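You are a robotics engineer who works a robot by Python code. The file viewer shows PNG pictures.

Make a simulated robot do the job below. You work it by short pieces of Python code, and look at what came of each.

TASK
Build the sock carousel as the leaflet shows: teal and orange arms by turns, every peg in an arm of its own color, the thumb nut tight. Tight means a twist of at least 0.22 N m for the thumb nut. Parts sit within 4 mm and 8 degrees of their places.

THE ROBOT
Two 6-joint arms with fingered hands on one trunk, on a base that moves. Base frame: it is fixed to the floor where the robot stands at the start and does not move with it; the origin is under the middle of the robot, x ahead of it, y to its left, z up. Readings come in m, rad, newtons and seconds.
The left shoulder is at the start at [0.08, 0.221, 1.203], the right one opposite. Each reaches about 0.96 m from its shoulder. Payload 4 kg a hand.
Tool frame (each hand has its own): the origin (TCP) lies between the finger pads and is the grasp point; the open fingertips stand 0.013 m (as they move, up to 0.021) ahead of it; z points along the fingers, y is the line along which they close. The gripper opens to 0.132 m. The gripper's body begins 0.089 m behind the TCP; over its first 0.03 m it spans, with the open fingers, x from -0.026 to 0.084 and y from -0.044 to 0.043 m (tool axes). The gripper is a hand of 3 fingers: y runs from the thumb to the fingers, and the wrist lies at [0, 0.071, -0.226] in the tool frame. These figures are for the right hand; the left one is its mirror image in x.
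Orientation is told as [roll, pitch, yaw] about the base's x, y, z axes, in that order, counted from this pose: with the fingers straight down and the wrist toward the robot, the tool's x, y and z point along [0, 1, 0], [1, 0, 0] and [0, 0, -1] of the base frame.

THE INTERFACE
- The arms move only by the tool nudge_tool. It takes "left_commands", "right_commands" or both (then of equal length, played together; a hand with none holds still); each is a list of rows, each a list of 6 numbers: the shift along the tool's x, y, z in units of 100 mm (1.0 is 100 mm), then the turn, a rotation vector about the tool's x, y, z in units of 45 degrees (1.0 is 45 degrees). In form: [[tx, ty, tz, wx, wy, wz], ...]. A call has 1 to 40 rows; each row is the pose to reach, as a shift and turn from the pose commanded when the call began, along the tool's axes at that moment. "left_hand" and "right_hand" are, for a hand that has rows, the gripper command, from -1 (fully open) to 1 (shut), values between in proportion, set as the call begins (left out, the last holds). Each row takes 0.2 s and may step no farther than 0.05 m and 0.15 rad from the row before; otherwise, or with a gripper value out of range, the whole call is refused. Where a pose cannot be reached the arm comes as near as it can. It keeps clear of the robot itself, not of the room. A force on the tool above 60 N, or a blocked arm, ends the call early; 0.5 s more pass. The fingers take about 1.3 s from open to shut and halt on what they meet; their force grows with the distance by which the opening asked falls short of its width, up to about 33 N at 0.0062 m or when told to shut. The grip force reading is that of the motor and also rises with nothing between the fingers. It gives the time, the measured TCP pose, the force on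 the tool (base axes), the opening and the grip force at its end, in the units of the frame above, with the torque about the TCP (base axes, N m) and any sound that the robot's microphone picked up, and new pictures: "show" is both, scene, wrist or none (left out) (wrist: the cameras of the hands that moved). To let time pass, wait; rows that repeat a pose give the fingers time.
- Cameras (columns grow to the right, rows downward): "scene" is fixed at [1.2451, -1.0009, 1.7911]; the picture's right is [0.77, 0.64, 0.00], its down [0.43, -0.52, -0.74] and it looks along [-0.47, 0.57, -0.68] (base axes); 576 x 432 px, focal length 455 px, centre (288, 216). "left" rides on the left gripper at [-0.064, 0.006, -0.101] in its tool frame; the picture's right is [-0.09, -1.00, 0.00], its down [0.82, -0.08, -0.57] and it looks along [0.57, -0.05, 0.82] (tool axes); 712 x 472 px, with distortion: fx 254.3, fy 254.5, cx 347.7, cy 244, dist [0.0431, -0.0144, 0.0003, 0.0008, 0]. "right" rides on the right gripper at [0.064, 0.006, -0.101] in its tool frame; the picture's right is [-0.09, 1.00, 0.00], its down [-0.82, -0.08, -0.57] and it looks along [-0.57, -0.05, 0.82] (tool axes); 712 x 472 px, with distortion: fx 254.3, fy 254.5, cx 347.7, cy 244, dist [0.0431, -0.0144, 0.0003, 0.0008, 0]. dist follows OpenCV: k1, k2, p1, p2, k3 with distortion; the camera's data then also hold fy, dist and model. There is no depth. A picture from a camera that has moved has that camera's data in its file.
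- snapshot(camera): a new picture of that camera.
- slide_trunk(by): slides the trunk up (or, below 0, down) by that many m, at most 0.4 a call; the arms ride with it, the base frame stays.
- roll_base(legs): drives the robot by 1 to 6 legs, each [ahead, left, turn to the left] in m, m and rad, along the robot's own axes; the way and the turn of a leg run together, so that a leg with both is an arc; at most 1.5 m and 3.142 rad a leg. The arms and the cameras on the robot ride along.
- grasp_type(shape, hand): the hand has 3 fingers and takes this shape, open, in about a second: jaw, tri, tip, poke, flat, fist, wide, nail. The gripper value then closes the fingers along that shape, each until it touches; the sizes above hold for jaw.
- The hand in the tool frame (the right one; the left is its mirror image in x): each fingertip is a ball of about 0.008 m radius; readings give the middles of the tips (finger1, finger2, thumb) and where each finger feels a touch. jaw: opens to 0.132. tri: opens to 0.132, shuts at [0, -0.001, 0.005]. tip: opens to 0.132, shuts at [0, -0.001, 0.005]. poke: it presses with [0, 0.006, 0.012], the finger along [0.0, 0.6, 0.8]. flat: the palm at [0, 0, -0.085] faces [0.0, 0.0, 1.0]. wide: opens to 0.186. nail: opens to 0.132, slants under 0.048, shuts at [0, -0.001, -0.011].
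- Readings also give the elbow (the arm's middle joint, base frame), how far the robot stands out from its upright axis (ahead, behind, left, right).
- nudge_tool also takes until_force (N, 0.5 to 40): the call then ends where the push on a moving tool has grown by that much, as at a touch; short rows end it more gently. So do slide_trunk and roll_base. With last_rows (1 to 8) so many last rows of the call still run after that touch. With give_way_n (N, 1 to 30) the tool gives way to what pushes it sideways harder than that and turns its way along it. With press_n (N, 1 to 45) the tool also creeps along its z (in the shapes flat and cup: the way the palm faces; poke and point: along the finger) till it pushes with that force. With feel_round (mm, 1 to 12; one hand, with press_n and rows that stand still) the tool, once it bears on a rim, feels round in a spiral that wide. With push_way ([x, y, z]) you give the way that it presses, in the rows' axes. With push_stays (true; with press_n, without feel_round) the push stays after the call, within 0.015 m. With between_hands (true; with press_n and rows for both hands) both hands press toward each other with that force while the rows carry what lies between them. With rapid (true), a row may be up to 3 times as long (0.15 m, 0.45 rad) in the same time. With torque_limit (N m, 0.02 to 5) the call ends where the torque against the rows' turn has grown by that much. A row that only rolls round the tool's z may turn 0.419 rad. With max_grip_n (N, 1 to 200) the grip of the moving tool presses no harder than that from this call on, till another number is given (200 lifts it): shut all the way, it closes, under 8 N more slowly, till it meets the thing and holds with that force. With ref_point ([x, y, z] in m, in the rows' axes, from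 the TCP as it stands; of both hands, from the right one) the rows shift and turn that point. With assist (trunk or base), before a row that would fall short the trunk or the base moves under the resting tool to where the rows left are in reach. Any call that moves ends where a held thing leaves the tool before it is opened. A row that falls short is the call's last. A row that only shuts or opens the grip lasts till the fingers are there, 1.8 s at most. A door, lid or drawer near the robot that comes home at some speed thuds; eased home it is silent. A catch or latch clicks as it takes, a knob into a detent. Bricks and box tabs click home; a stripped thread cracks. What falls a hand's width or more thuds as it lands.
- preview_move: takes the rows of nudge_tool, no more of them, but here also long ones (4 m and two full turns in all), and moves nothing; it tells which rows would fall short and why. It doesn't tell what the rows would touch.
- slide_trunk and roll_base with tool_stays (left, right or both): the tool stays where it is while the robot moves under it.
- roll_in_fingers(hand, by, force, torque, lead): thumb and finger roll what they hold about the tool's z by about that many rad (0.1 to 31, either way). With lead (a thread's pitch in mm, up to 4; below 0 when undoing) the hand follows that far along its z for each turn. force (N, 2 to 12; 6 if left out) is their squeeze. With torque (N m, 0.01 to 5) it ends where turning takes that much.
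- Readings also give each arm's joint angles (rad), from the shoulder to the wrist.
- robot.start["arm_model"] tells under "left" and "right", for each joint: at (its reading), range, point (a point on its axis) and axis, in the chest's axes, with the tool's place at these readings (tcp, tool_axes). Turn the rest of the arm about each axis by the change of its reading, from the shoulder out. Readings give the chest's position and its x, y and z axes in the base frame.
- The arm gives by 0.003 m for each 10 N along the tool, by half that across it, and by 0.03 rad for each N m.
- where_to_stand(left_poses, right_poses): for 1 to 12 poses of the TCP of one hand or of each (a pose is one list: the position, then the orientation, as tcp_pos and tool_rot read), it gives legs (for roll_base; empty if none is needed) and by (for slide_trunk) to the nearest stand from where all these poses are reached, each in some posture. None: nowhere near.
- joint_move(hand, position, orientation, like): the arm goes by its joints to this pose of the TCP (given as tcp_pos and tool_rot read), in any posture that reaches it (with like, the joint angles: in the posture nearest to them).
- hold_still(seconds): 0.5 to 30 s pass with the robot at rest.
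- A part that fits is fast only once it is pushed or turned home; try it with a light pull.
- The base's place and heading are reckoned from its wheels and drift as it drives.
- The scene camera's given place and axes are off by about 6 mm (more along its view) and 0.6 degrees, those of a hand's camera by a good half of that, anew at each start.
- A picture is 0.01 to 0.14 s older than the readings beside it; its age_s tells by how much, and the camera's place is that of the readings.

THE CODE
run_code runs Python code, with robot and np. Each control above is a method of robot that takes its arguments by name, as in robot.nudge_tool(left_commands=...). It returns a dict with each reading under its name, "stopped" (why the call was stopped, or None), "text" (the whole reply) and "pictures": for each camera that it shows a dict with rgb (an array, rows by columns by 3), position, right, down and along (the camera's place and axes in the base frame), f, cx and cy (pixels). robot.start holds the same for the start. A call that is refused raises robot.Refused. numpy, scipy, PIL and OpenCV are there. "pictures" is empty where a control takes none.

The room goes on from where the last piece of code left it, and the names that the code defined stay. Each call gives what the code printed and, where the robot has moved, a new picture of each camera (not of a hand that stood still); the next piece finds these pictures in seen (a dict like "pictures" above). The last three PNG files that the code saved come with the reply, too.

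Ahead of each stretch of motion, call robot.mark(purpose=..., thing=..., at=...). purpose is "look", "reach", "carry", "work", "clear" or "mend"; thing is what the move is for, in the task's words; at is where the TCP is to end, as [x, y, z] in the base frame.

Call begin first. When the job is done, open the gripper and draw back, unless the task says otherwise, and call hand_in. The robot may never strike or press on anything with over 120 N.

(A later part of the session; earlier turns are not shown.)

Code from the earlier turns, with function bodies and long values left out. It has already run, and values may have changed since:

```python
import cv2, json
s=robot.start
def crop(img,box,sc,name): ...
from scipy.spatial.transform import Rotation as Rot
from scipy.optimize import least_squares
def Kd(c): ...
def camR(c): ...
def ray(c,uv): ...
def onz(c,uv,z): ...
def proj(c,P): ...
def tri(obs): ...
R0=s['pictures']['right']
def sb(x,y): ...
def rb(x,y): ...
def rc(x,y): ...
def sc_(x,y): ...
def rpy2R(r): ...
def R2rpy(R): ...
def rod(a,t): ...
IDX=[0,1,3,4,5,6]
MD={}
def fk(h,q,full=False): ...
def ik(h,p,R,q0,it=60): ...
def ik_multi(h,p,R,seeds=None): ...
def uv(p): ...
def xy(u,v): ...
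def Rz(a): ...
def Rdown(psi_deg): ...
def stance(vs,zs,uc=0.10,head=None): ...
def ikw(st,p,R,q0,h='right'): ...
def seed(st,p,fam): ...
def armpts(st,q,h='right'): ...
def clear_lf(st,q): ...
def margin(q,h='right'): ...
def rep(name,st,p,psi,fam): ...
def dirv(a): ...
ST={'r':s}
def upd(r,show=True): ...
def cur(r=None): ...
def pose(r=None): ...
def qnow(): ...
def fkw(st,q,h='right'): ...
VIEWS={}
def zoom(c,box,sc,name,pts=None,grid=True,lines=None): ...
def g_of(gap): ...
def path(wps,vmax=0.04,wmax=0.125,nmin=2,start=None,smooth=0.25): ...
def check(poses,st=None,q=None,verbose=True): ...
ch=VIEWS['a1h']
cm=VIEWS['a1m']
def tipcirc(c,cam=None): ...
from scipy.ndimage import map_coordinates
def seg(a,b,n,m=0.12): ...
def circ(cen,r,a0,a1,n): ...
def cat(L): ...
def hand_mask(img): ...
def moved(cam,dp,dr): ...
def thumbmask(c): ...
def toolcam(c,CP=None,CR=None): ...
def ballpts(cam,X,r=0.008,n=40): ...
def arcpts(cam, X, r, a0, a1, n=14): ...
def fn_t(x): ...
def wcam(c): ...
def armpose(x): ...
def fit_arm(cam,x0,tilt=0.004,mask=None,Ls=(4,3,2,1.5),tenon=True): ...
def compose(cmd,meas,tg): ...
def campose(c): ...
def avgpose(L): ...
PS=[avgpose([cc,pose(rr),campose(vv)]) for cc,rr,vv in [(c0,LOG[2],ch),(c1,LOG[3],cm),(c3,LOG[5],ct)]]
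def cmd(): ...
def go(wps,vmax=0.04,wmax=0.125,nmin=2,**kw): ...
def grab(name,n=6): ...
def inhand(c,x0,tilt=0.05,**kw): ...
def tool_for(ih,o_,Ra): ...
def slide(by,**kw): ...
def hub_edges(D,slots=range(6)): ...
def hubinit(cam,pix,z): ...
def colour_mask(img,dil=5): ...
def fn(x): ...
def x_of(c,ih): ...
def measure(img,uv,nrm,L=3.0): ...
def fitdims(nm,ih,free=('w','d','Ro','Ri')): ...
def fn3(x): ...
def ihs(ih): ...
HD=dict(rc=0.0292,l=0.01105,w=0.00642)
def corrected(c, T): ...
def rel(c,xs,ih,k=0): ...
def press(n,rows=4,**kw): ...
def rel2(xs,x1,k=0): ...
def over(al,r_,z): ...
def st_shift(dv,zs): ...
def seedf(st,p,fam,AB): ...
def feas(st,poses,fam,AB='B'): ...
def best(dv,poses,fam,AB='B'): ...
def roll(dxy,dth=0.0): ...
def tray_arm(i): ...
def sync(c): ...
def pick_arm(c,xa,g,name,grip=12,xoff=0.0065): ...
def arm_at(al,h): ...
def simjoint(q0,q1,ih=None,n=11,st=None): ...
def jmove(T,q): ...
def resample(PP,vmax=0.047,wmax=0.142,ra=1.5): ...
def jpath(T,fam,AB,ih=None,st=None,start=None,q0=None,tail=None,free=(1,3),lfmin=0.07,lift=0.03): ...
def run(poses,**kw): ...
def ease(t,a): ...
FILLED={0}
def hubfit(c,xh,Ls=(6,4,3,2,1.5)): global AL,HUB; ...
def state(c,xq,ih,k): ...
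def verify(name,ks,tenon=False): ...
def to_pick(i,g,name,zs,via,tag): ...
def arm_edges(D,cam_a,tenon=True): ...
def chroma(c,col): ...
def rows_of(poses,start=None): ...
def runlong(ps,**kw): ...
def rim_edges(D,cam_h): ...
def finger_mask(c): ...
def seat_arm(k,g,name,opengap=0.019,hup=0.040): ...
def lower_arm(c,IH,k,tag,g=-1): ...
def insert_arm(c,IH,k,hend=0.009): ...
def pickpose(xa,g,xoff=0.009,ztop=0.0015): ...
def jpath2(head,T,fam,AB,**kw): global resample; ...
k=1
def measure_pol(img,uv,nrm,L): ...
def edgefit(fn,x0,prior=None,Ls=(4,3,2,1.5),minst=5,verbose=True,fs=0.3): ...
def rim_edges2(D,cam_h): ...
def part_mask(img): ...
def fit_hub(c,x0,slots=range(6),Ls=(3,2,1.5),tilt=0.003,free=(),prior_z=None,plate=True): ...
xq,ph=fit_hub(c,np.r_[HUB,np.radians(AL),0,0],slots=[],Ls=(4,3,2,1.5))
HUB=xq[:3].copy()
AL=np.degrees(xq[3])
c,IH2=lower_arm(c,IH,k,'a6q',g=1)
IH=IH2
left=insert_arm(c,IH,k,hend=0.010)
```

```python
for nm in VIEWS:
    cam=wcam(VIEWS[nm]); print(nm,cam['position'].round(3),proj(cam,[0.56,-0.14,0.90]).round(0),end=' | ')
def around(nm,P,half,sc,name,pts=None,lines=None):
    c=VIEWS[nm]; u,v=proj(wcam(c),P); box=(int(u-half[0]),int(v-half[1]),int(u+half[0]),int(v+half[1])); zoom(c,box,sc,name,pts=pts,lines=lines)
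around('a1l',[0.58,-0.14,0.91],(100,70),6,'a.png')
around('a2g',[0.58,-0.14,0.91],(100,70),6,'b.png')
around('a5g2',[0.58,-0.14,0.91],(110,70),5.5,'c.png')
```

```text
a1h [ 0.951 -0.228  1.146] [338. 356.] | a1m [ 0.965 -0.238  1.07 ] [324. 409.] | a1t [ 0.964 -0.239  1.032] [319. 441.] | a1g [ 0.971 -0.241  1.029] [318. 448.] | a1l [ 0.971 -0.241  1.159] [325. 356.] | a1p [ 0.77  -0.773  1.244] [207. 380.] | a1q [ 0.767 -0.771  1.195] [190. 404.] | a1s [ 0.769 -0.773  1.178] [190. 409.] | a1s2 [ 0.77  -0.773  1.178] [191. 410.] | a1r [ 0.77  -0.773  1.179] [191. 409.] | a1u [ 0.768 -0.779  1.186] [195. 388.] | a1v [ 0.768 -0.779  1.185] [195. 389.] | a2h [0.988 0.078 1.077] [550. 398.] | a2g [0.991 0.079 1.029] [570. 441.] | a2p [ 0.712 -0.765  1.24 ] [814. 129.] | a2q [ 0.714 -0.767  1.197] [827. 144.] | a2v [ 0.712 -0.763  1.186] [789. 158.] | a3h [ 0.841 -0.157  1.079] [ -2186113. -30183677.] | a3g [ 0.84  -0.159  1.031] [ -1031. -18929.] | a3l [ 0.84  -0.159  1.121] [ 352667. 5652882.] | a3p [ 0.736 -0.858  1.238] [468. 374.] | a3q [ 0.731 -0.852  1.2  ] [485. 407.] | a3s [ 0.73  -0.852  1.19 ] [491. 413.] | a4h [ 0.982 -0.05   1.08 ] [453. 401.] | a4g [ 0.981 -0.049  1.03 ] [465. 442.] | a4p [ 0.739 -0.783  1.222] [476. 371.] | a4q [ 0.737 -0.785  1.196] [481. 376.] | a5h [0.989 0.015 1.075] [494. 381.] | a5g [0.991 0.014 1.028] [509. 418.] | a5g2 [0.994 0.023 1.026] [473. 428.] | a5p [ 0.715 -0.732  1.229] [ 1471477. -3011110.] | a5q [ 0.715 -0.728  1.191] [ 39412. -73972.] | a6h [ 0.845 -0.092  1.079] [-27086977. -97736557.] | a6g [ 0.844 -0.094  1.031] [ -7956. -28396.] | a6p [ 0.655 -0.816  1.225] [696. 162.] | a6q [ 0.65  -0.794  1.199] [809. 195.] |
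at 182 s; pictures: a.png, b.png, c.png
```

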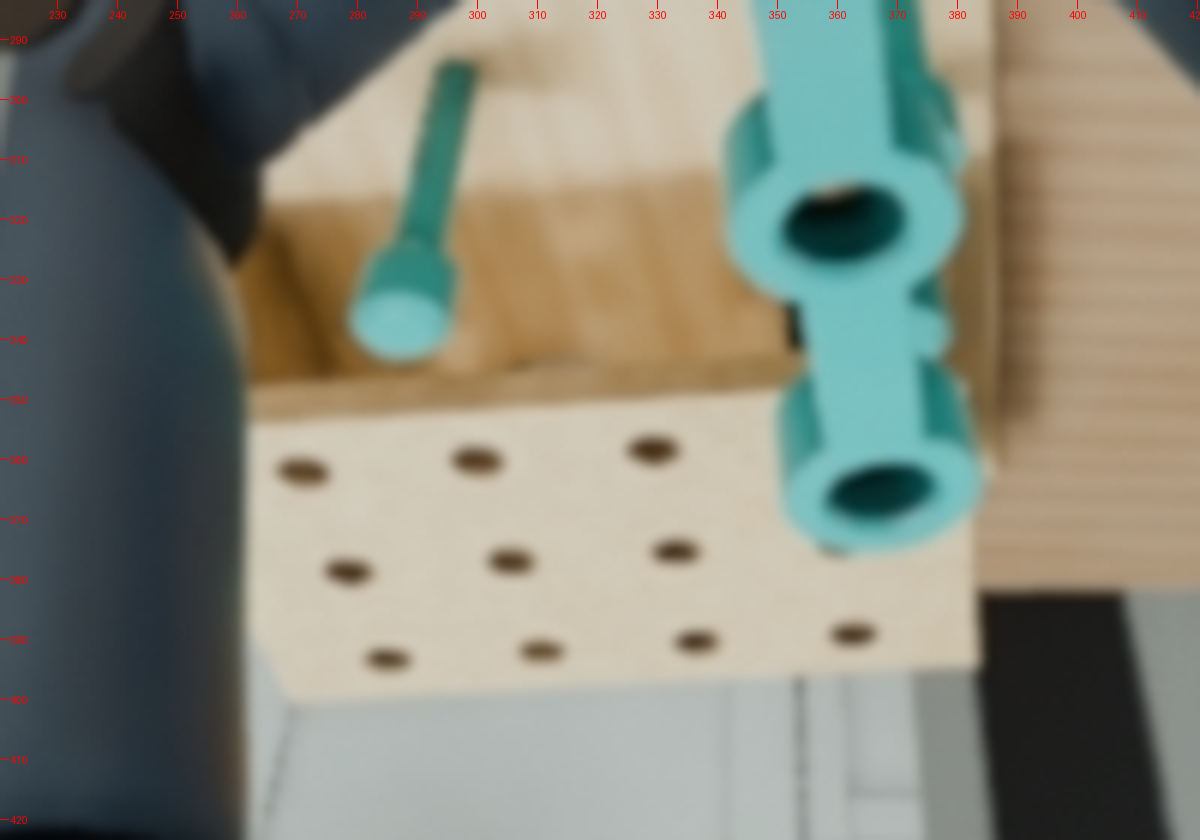

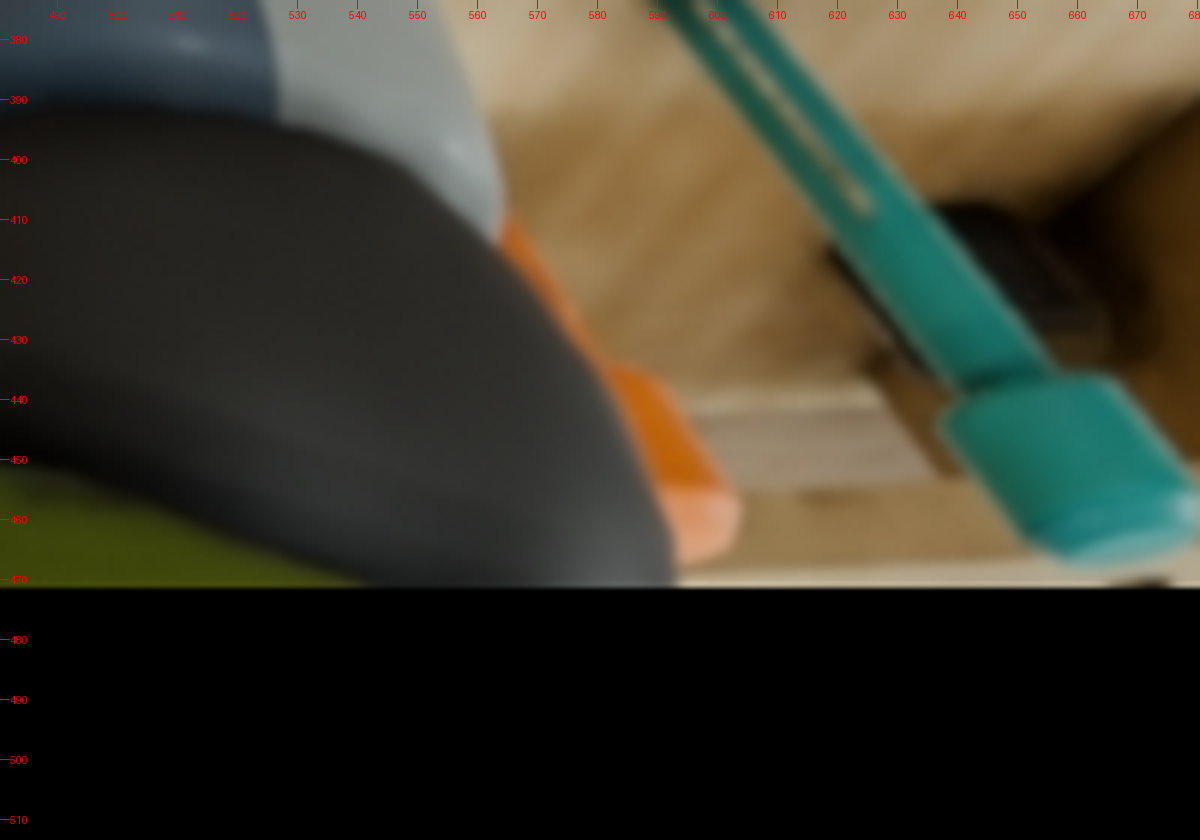

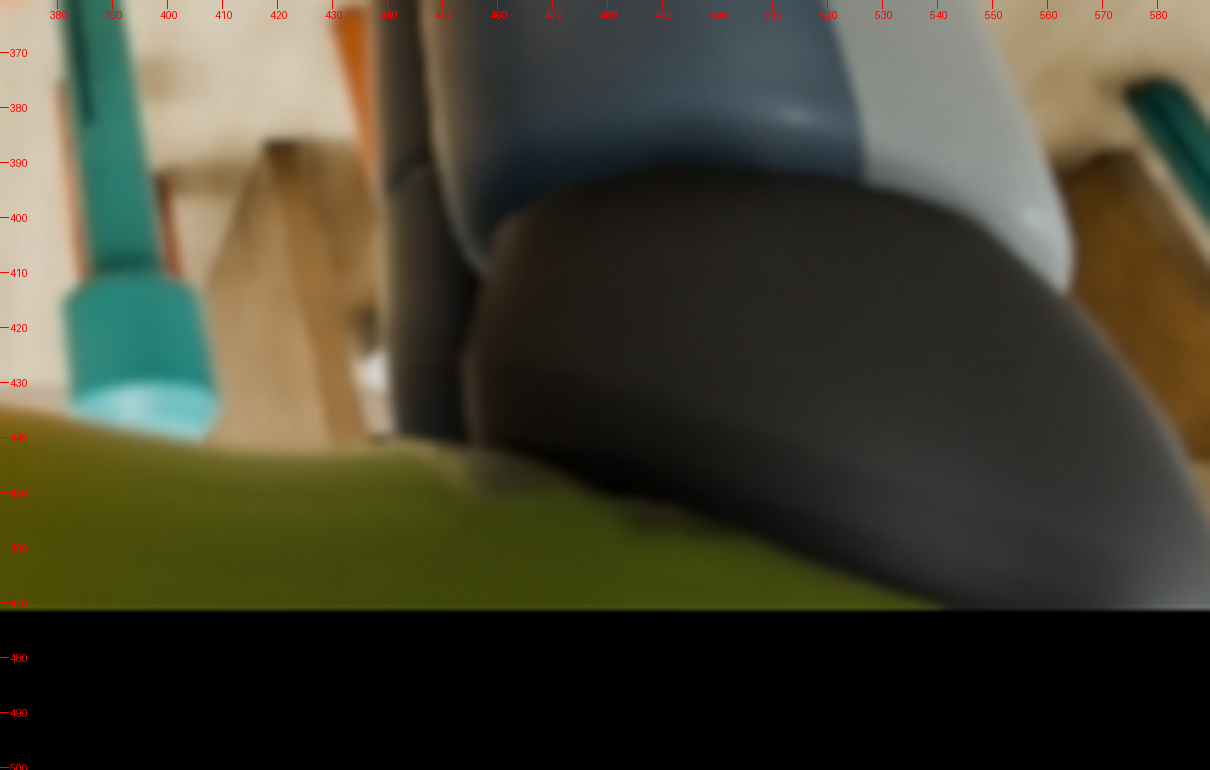

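```python
ch['tcp']=PS[0]; cm['tcp']=PS[1]
Wh,Wm=wcam(ch),wcam(cm); Wl=wcam(VIEWS['a1l']); W2=wcam(VIEWS['a2g'])
print('tray corner',tri([(Wh,(403.7,42)),(Wm,(407.5,63))]))
print('hole',tri([(Wh,(376,356.6)),(Wm,(366.6,427.2))]),tri([(Wh,(344.5,358.8)),(Wm,(328.8,429))]),tri([(Wh,(313.3,361.2)),(Wm,(291.5,430.8))]))
print('top corner',tri([(Wh,(400.7,345.7)),(Wm,(396,418.3))]))
for zr in (0.960,):
    print('rack top',onz(Wh,[(400.7,345.7),(256,356.5),(281,404),(402,397)],zr))
    print('holes',onz(Wh,[(376,356.6),(282.5,363.3),(298,396.2),(379.8,391.2)],zr))
ZTRAY=0.890
print('leg foot',onz(Wh,[(268.5,316.7),(275,316.7)],ZTRAY))
P=onz(Wh,(320,352),0.960); v=ray(Wh,(320,345)); t=(P[0]+0.000-Wh['position'][0])/v[0]; print('plate underside',Wh['position']+t*v)
for zc in (0.896,0.898,0.90): print('cap',zc,onz(Wm,[(311,408.5),(291.5,408),(331.3,406),(311,398.5)],zc))
print('cap foot',onz(Wm,[(311,392.5)],ZTRAY))
print('nut foot',onz(Wm,[(369,377.7),(356,385)],ZTRAY), onz(Wh,[(377,326.3),(366,334)],ZTRAY), onz(W2,[(642,407)],ZTRAY))
for zn in (0.91,0.915): print('nut top far',onz(Wm,[(369,405.3),(356.5,397)],zn))
R0c=dict(R0); R0c['tcp']=avgpose([pose(s),campose(R0)]); W0=wcam(R0c)
print('cap from start',onz(W0,[rb(405,30),rb(470,106),rb(430,85)],0.897),'rack edge',onz(W0,[rb(565,0),rb(425,400)],0.96))
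zoom(cm,(280,360,410,430),10,'a.png')
```

```text
tray corner (array([ 0.9578, -0.2757,  0.8717]), [array([ 0.5, -0.3]), array([-0.7,  0.3])])
hole (array([ 0.6327, -0.2079,  0.9514]), [array([0.5, 0. ]), array([-0.5, -0.1])]) (array([ 0.6351, -0.1656,  0.9516]), [array([0.4, 0. ]), array([-0.4, -0.1])]) (array([ 0.6363, -0.1228,  0.951 ]), [array([0.4, 0.1]), array([-0.4, -0.1])])
top corner (array([ 0.653 , -0.2415,  0.9525]), [array([0.4, 0. ]), array([-0.4, -0. ])])
rack top [[ 0.6648 -0.2405  0.96  ]
 [ 0.6751 -0.0589  0.96  ]
 [ 0.548  -0.0493  0.96  ]
 [ 0.5368 -0.2339  0.96  ]]
holes [[ 0.647  -0.2081  0.96  ]
 [ 0.654  -0.0867  0.96  ]
 [ 0.5664 -0.0818  0.96  ]
 [ 0.5593 -0.2032  0.96  ]]
leg foot [[ 0.666  -0.053   0.89  ]
 [ 0.6642 -0.0626  0.89  ]]
plate underside [ 0.6692 -0.1396  0.9503]
cap 0.896 [[ 0.5559 -0.1201  0.896 ]
 [ 0.5626 -0.0921  0.896 ]
 [ 0.5586 -0.1514  0.896 ]
 [ 0.586  -0.1273  0.896 ]]
cap 0.898 [[ 0.5607 -0.1215  0.898 ]
 [ 0.5672 -0.0938  0.898 ]
 [ 0.5633 -0.1524  0.898 ]
 [ 0.5904 -0.1285  0.898 ]]
cap 0.9 [[ 0.5654 -0.1228  0.9   ]
 [ 0.5719 -0.0954  0.9   ]
 [ 0.568  -0.1534  0.9   ]
 [ 0.5947 -0.1298  0.9   ]]
cap foot [[ 0.5903 -0.1276  0.89  ]]
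nut foot [[ 0.6168 -0.2141  0.89  ]
 [ 0.6005 -0.1941  0.89  ]] [[ 0.6135 -0.2124  0.89  ]
 [ 0.5973 -0.1927  0.89  ]] [[ 0.62  -0.205  0.89 ]]
nut top far [[ 0.5852 -0.2091  0.91  ]
 [ 0.6107 -0.1956  0.91  ]]
nut top far [[ 0.5971 -0.21    0.915 ]
 [ 0.6218 -0.1969  0.915 ]]
cap from start [[ 0.5222 -0.1247  0.897 ]
 [ 0.5453 -0.1426  0.897 ]
 [ 0.5328 -0.137   0.897 ]] rack edge [[ 0.5224 -0.1274  0.96  ]
 [ 0.5176 -0.2055  0.96  ]]
at 182 s; pictures: a.png
```

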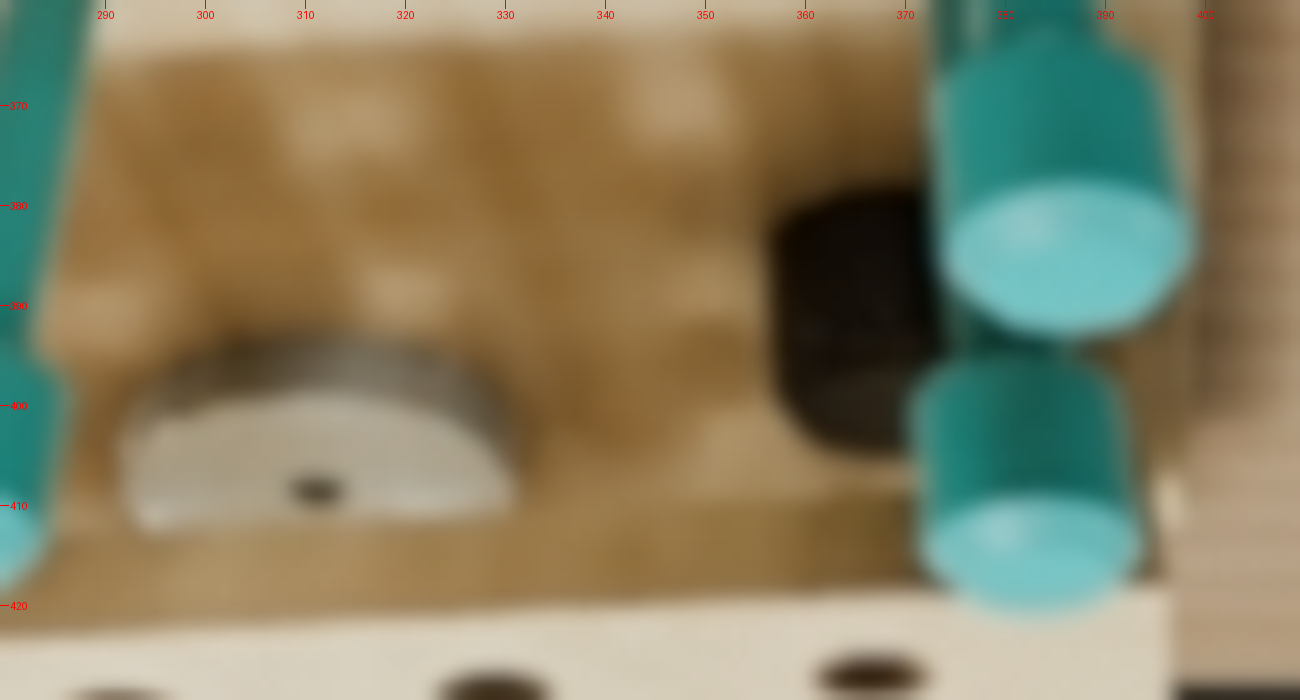

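```python
tc=toolcam(ch)
def onx(c,uv_,x):
    v=ray(c,uv_); o=c['position']; return o+v*(x-o[0])/v[0]
print('open: finger1 discs',[onx(tc,p,0.023).round(3) for p in [(528,197),(550,249)]],'thumb disc',onx(tc,(172,300),0.012).round(3))
for xx in (0.0,0.01): print(' thumb outline',[onx(tc,p,xx)[1:].round(3).tolist() for p in [(222,242),(218,275),(218,320),(232,375),(248,420),(183,238),(165,275),(140,320),(138,400),(140,465)]])
print('shut: discs',[onx(tc,p,0.023).round(3) for p in [(410,201),(477,240)]],'thumb',onx(tc,(212,287),0.012).round(3))
holes=[(k,rr_) for k in range(6) for rr_ in (0.0996,0.1492)]
def bestyaw(st,P,fam,hs=(0.0,0.085)):
    sh=st[0]+st[1]@MD['right']['pt'][1]; az=np.degrees(np.arctan2(P[1]-sh[1],P[0]-sh[0])); out=[]
    for rel_ in (120,140,160):
        f=feas(st,[(P+[0,0,h],Rdown(az+fam*rel_)) for h in hs],fam)
        if f:
            q,e=ikw(st,P,Rdown(az+fam*rel_),seedf(st,P,fam,'B'))
            if q[3]>0.45 and f[0]>0.08: out.append((f[1],rel_))
    return max(out) if out else None
for dv in (-0.10,-0.15,-0.20):
    print('dv',dv)
    for k,rr_ in [(0,0.0)]+holes:
        P=HUB+rr_*dirv(AL+60*k)+[0,0,0.026]; row=[]
        for zs in (1.40,1.46,1.52,1.585):
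            b=bestyaw(st_shift(dv,zs),P,-1); row.append('%.2f:%s'%(zs,'%.3f/%d'%b if b else '   -     '))
        print('  ',round((AL+60*k)%360),rr_,' '.join(row))
```

```text
open: finger1 discs [array([ 0.023,  0.066, -0.02 ]), array([ 0.023,  0.055, -0.05 ])] thumb disc [ 0.012 -0.055 -0.048]
 thumb outline [[-0.065, 0.003], [-0.056, -0.023], [-0.045, -0.048], [-0.033, -0.067], [-0.025, -0.078], [-0.089, 0.01], [-0.08, -0.021], [-0.075, -0.045], [-0.056, -0.072], [-0.046, -0.086]]
 thumb outline [[-0.054, -0.013], [-0.047, -0.035], [-0.038, -0.056], [-0.027, -0.073], [-0.02, -0.082], [-0.075, -0.007], [-0.068, -0.033], [-0.063, -0.054], [-0.047, -0.077], [-0.038, -0.089]]
shut: discs [array([ 0.023,  0.026, -0.015]), array([ 0.023,  0.039, -0.044])] thumb [ 0.012 -0.044 -0.044]
dv -0.1
   143 0.0 1.40:-0.035/120 1.46:-0.018/120 1.52:0.029/120 1.58:0.083/120
   143 0.0996 1.40:-0.051/160 1.46:-0.052/160 1.52:-0.021/120 1.58:0.021/120
   143 0.1492 1.40:   -      1.46:-0.047/160 1.52:-0.024/160 1.58:0.015/160
   203 0.0996 1.40:-0.052/160 1.46:-0.035/120 1.52:0.005/120 1.58:0.047/120
   203 0.1492 1.40:-0.055/160 1.46:-0.046/160 1.52:-0.012/160 1.58:0.027/160
   263 0.0996 1.40:0.007/120 1.46:0.047/120 1.52:0.098/120 1.58:0.125/140
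   263 0.1492 1.40:0.060/120 1.46:0.112/120 1.52:0.122/140 1.58:   -     
   323 0.0996 1.40:0.083/120 1.46:0.088/140 1.52:0.146/140 1.58:   -     
   323 0.1492 1.40:   -      1.46:   -      1.52:   -      1.58:   -     
   23 0.0996 1.40:0.018/120 1.46:0.047/120 1.52:0.090/120 1.58:0.153/120
   23 0.1492 1.40:0.054/120 1.46:0.095/120 1.52:0.150/120 1.58:0.168/140
   83 0.0996 1.40:-0.043/160 1.46:-0.048/160 1.52:-0.006/120 1.58:0.046/120
   83 0.1492 1.40:-0.043/160 1.46:-0.035/160 1.52:-0.015/120 1.58:0.034/120
dv -0.15
   143 0.0 1.40:-0.049/160 1.46:-0.037/120 1.52:0.010/120 1.58:0.062/120
   143 0.0996 1.40:   -      1.46:-0.050/140 1.52:-0.028/120 1.58:0.013/120
   143 0.1492 1.40:   -      1.46:-0.046/160 1.52:-0.020/160 1.58:0.017/160
   203 0.0996 1.40:-0.054/160 1.46:-0.048/120 1.52:-0.010/120 1.58:0.032/120
   203 0.1492 1.40:-0.051/160 1.46:-0.049/140 1.52:-0.017/140 1.58:0.021/140
   263 0.0996 1.40:-0.022/120 1.46:0.011/120 1.52:0.059/120 1.58:0.113/120
   263 0.1492 1.40:0.009/120 1.46:0.049/120 1.52:0.100/120 1.58:0.126/140
   323 0.0996 1.40:0.044/120 1.46:0.080/120 1.52:0.137/120 1.58:0.160/140
   323 0.1492 1.40:0.097/140 1.46:0.120/160 1.52:   -      1.58:   -     
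   23 0.0996 1.40:0.002/120 1.46:0.028/120 1.52:0.066/120 1.58:0.127/120
   23 0.1492 1.40:0.037/120 1.46:0.073/120 1.52:0.116/120 1.58:0.175/120
   83 0.0996 1.40:-0.046/140 1.46:-0.044/160 1.52:-0.016/120 1.58:0.035/120
   83 0.1492 1.40:-0.050/160 1.46:-0.043/140 1.52:-0.023/120 1.58:0.027/120
dv -0.2
   143 0.0 1.40:-0.044/160 1.46:-0.048/160 1.52:-0.004/120 1.58:0.048/120
   143 0.0996 1.40:   -      1.46:-0.051/160 1.52:-0.031/120 1.58:0.009/120
   143 0.1492 1.40:   -      1.46:-0.048/160 1.52:-0.019/160 1.58:0.019/160
   203 0.0996 1.40:-0.053/160 1.46:-0.052/140 1.52:-0.020/120 1.58:0.022/120
   203 0.1492 1.40:   -      1.46:-0.053/160 1.52:-0.020/120 1.58:0.018/120
   263 0.0996 1.40:-0.034/120 1.46:-0.015/120 1.52:0.032/120 1.58:0.085/120
   263 0.1492 1.40:-0.020/120 1.46:0.012/120 1.52:0.061/120 1.58:0.115/120
   323 0.0996 1.40:0.021/120 1.46:0.051/120 1.52:0.095/120 1.58:0.157/120
   323 0.1492 1.40:0.092/120 1.46:0.101/140 1.52:0.156/140 1.58:   -     
   23 0.0996 1.40:-0.008/120 1.46:0.015/120 1.52:0.049/120 1.58:0.106/120
   23 0.1492 1.40:0.026/120 1.46:0.059/120 1.52:0.096/120 1.58:0.156/120
   83 0.0996 1.40:-0.055/160 1.46:-0.042/140 1.52:-0.022/120 1.58:0.028/120
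   83 0.1492 1.40:-0.052/160 1.46:-0.045/140 1.52:-0.027/120 1.58:0.023/120
at 182 s; pictures: none, as the robot has not moved
```

```python
TH=np.array([0.0,-0.0752,0.0045])
def thumb_pose(P,beta,yaw):
    b=np.radians(beta); z=Rz(np.radians(yaw))@[np.cos(b),0,np.sin(b)]; y=Rz(np.radians(yaw))@[-np.sin(b),0,np.cos(b)]; R=np.c_[np.cross(y,z),y,z]
    return np.array(P)-R@TH,R
def all_ik(st,T):
    c_,Rc=st; return ik_multi('right',Rc.T@(T[0]-c_),Rc.T@T[1])
st=st_shift(-0.10,1.57)
for nm,P,b,yw in [('pre',(0.46,-0.118,0.93),0,-3),('cap',(0.555,-0.121,0.907),0,-3),('nut pre',(0.47,-0.19,0.92),17,-10),('nut',(0.60,-0.209,0.918),17,-10)]:
    T=thumb_pose(P,b,yw)
    for q in all_ik(st,T): print(nm,q[IDX].round(2),'lf %.2f'%clear_lf(st,q),'elbow',(st[1]@fk('right',q,True)[2][2]+st[0]).round(2),'wrist',(st[1]@fk('right',q,True)[2][4]+st[0]).round(2))
for ps_ in (-93,87):
    print(ps_,[q[IDX].round(2).tolist() for q in all_ik(st,(np.array([0.48,-0.12,0.90]),Rdown(ps_)))])
print(qnow())
```

```text
pre [-1.03 -0.35  1.65  2.31  1.59 -1.19] lf 0.12 elbow [ 0.3  -0.42  1.2 ] wrist [ 0.23 -0.11  1.08]
pre [-1.03 -0.35  1.65 -0.83 -1.59  1.95] lf 0.12 elbow [ 0.3  -0.42  1.2 ] wrist [ 0.23 -0.11  1.08]
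cap [-0.6  -0.33  1.56  2.21  1.24 -1.4 ] lf 0.15 elbow [ 0.26 -0.41  1.2 ] wrist [ 0.33 -0.11  1.05]
cap [-0.6  -0.33  1.56 -0.93 -1.24  1.74] lf 0.15 elbow [ 0.26 -0.41  1.2 ] wrist [ 0.33 -0.11  1.05]
nut pre [-1.17 -0.31  1.34  2.2   1.77 -0.86] lf 0.11 elbow [ 0.31 -0.4   1.2 ] wrist [ 0.21 -0.14  0.99]
nut pre [-1.17 -0.31  1.34 -0.94 -1.77  2.29] lf 0.11 elbow [ 0.31 -0.4   1.2 ] wrist [ 0.21 -0.14  0.99]
nut [-0.45 -0.35  1.36  1.83  1.21 -1.1 ] lf 0.16 elbow [ 0.24 -0.41  1.2 ] wrist [ 0.34 -0.16  0.99]
nut [-0.45 -0.35  1.36 -1.31 -1.21  2.05] lf 0.16 elbow [ 0.25 -0.41  1.2 ] wrist [ 0.34 -0.16  0.99]
-93 [[0.15, -0.35, 1.8, -2.52, 1.07, -1.11], [0.15, -0.35, 1.8, 0.62, -1.07, 2.03]]
87 []
[ 1.642  0.707  0.     0.967 -0.211 -1.011 -2.812]
at 182 s; pictures: none, as the robot has not moved
```

```python
print(list(VIEWS.keys()))
print(MD['right']['rg'])
from PIL import Image
s=robot.snapshot(camera='scene')
im=s['pictures']['scene']['rgb']
Image.fromarray(im).resize((1440,1080),Image.LANCZOS).save('scene_now.png')
```

```text
['a1h', 'a1m', 'a1t', 'a1g', 'a1l', 'a1p', 'a1q', 'a1s', 'a1s2', 'a1r', 'a1u', 'a1v', 'a2h', 'a2g', 'a2p', 'a2q', 'a2v', 'a3h', 'a3g', 'a3l', 'a3p', 'a3q', 'a3s', 'a4h', 'a4g', 'a4p', 'a4q', 'a5h', 'a5g', 'a5g2', 'a5p', 'a5q', 'a6h', 'a6g', 'a6p', 'a6q']
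[[-1.8675  1.8675]
 [-1.1519  2.1642]
 [ 0.      0.    ]
 [ 0.0349  2.5656]
 [-2.8623  2.8623]
 [-2.0071  2.0071]
 [-3.002   3.002 ]]
at 182 s; pictures: scene_now.png
```

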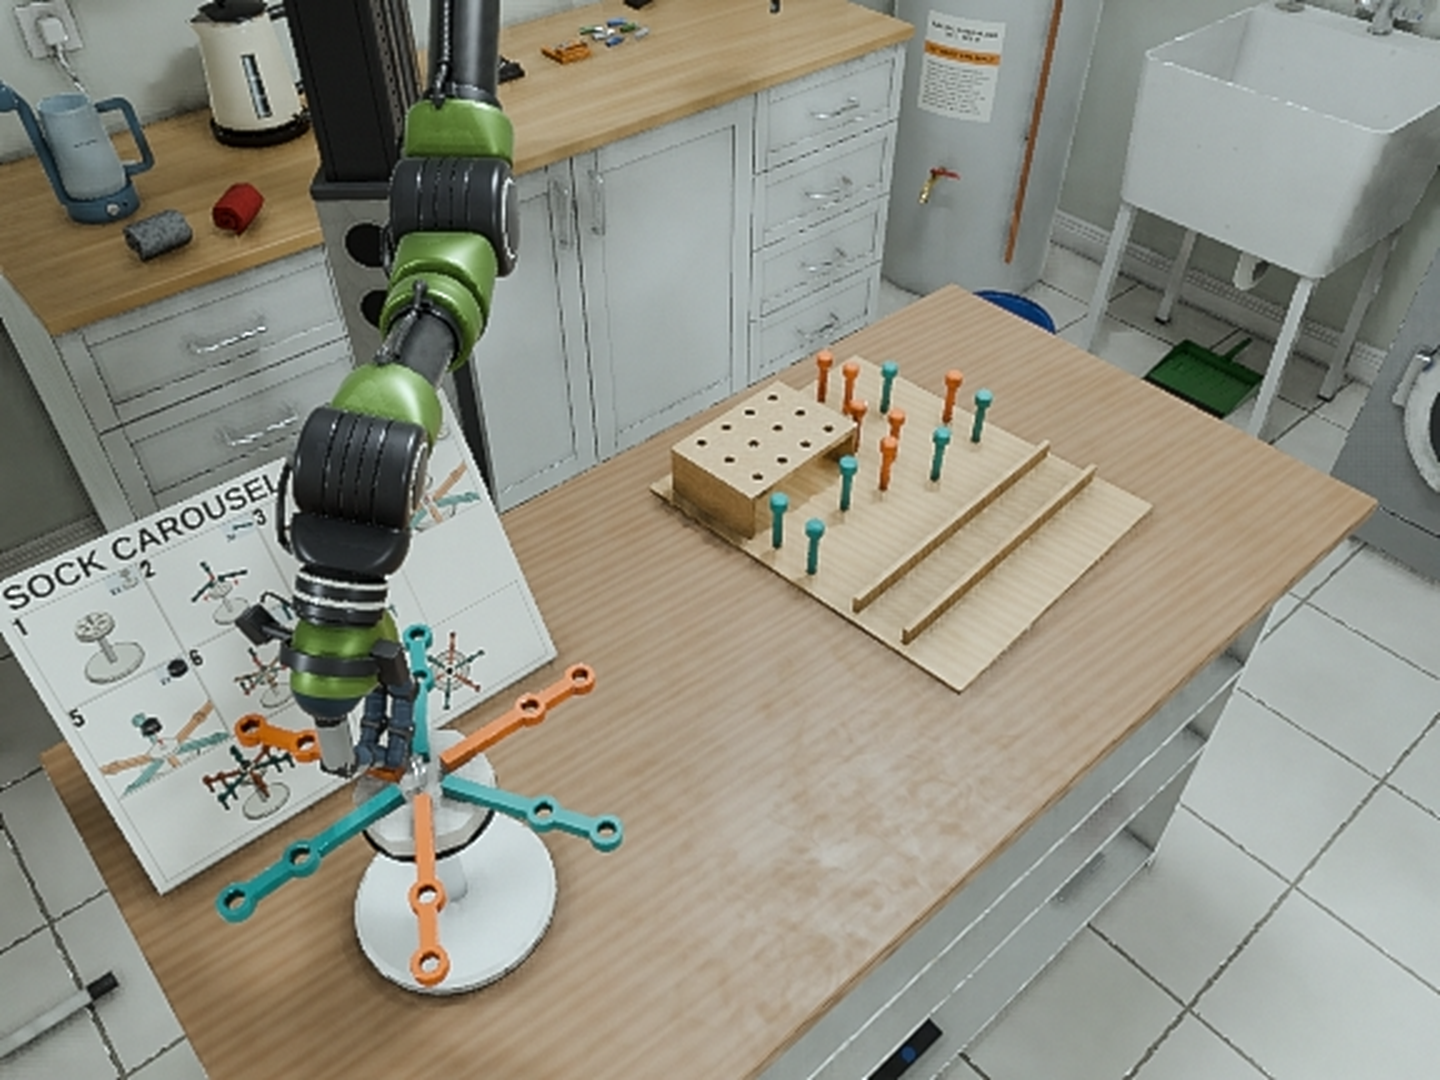

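```python
P=np.array([0.58,-0.15,0.92])
for k,c in VIEWS.items():
    if k.startswith('a') :
        cc=wcam(c); d=P-cc['position']; 
        if d@cc['along']>0:
            uv_=proj(cc,P)
            if 0<uv_[0]<712 and 0<uv_[1]<472: print(k,cc['position'].round(3),uv_.round(0),np.linalg.norm(d).round(2))
st=robot.start['pictures']
print(st.keys())
for k in ['left','right']:
    print(k,st[k]['position'],st[k]['along'])
Image.fromarray(st['right']['rgb']).resize((1424,944),Image.LANCZOS).save('r0.png')
Image.fromarray(st['left']['rgb']).resize((1424,944),Image.LANCZOS).save('l0.png')
```

```text
a1h [ 0.952 -0.227  1.145] [342. 360.] 0.44
a1m [ 0.965 -0.238  1.07 ] [326. 419.] 0.42
a1t [ 0.964 -0.239  1.032] [322. 454.] 0.41
a1g [ 0.971 -0.241  1.029] [321. 461.] 0.42
a1l [ 0.971 -0.241  1.159] [327. 360.] 0.47
a1p [ 0.77  -0.773  1.244] [197. 384.] 0.73
a1q [ 0.767 -0.771  1.195] [179. 410.] 0.7
a1s [ 0.769 -0.773  1.178] [178. 416.] 0.7
a1s2 [ 0.77  -0.773  1.178] [179. 417.] 0.7
a1r [ 0.77  -0.773  1.179] [179. 416.] 0.7
a1u [ 0.768 -0.779  1.186] [184. 393.] 0.71
a1v [ 0.768 -0.779  1.185] [183. 394.] 0.71
a2h [0.988 0.078 1.077] [573. 406.] 0.49
a2g [0.991 0.079 1.029] [598. 454.] 0.48
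a3p [ 0.736 -0.858  1.238] [464. 382.] 0.79
a3q [ 0.731 -0.852  1.2  ] [481. 416.] 0.77
a3s [ 0.73  -0.852  1.19 ] [487. 422.] 0.77
a4h [ 0.982 -0.05   1.08 ] [467. 409.] 0.44
a4g [ 0.981 -0.049  1.03 ] [482. 456.] 0.43
a4p [ 0.739 -0.783  1.222] [472. 379.] 0.72
a4q [ 0.737 -0.785  1.196] [476. 384.] 0.71
a5h [0.989 0.015 1.075] [512. 390.] 0.47
a5g [0.991 0.014 1.028] [529. 431.] 0.46
a5g2 [0.994 0.023 1.026] [492. 441.] 0.46
a6p [ 0.655 -0.816  1.225] [697. 176.] 0.74
dict_keys(['scene', 'right', 'left'])
left [0.5083 0.5909 0.8214] [ 0.1891  0.8217 -0.5376]
right [ 0.2579 -0.1636  1.3688] [-0.0541 -0.5733 -0.8175]
at 182 s; pictures: r0.png, l0.png
```

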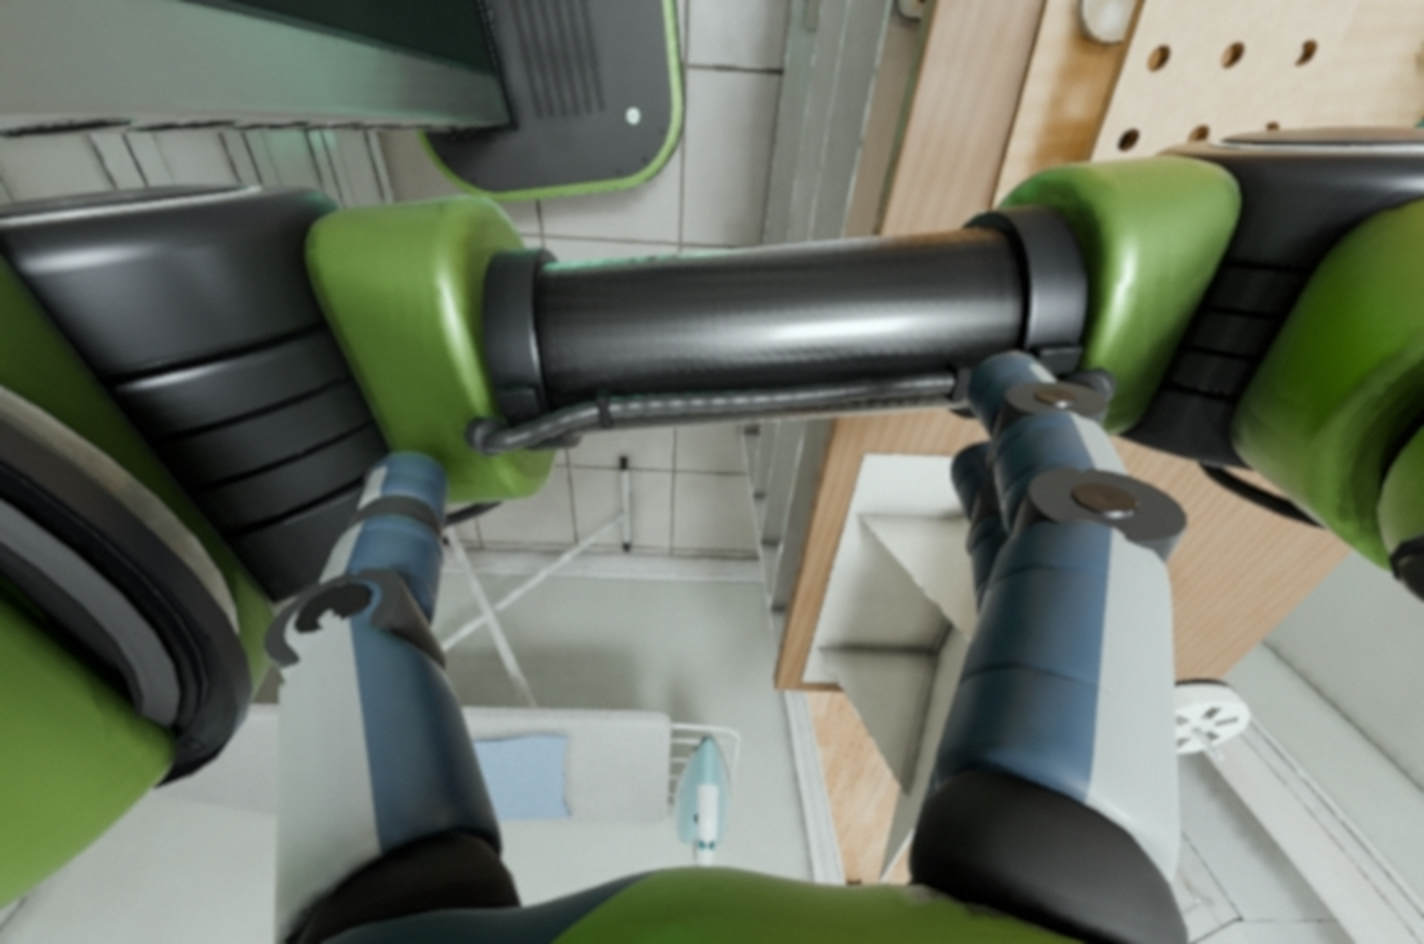

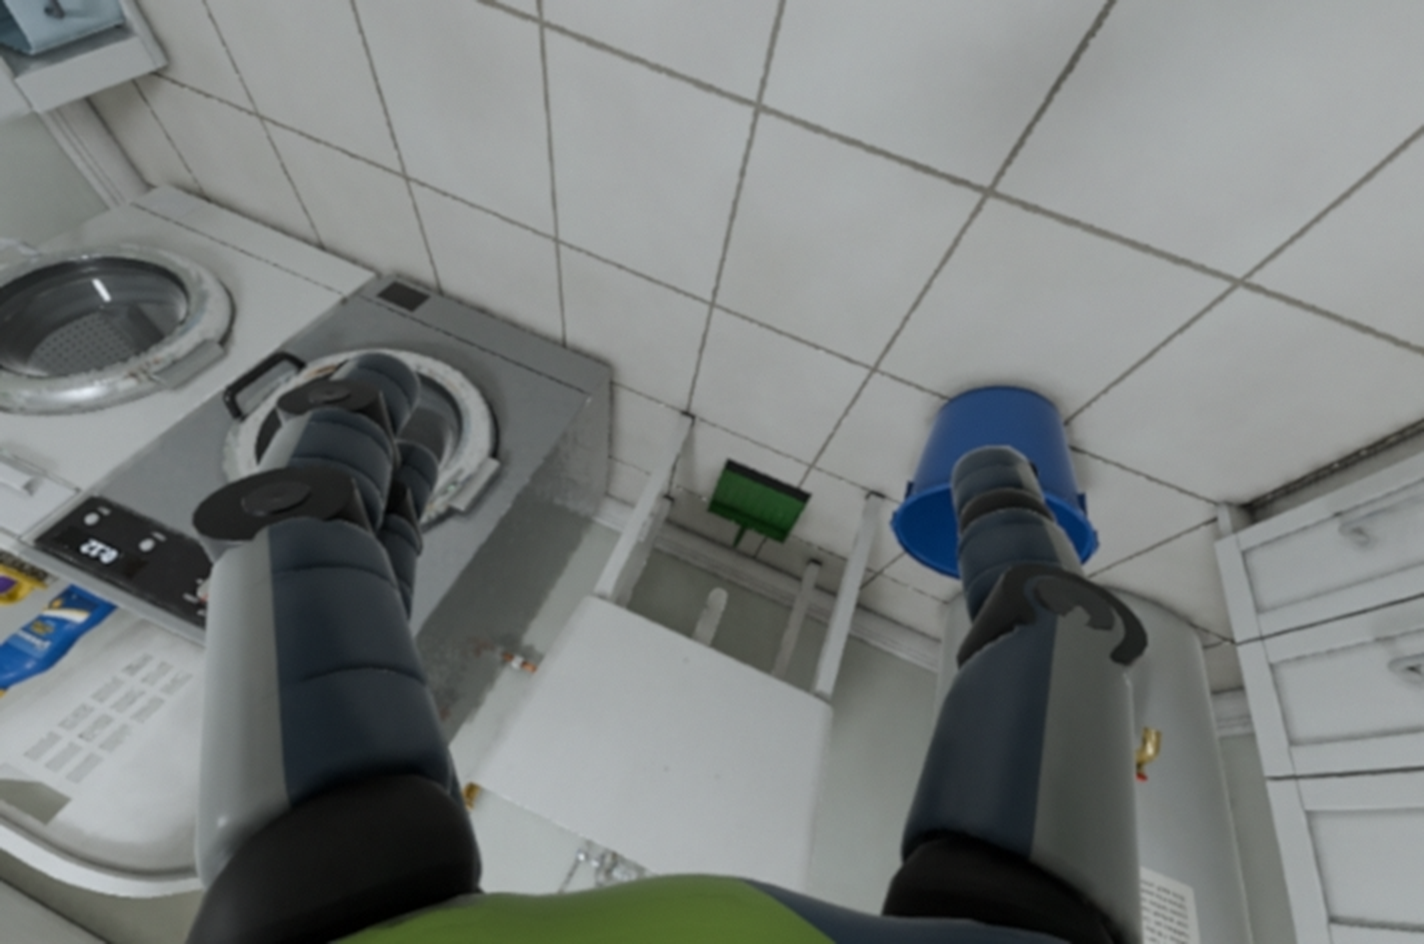

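```python
around('a4h',np.array([0.62,-0.13,0.92]),(110,55),6,'z1.png')
around('a1m',np.array([0.62,-0.13,0.92]),(110,50),6,'z2.png')
around('a5g2',np.array([0.62,-0.13,0.93]),(120,50),6,'z3.png')
```

```text
at 182 s; pictures: z1.png, z2.png, z3.png
```

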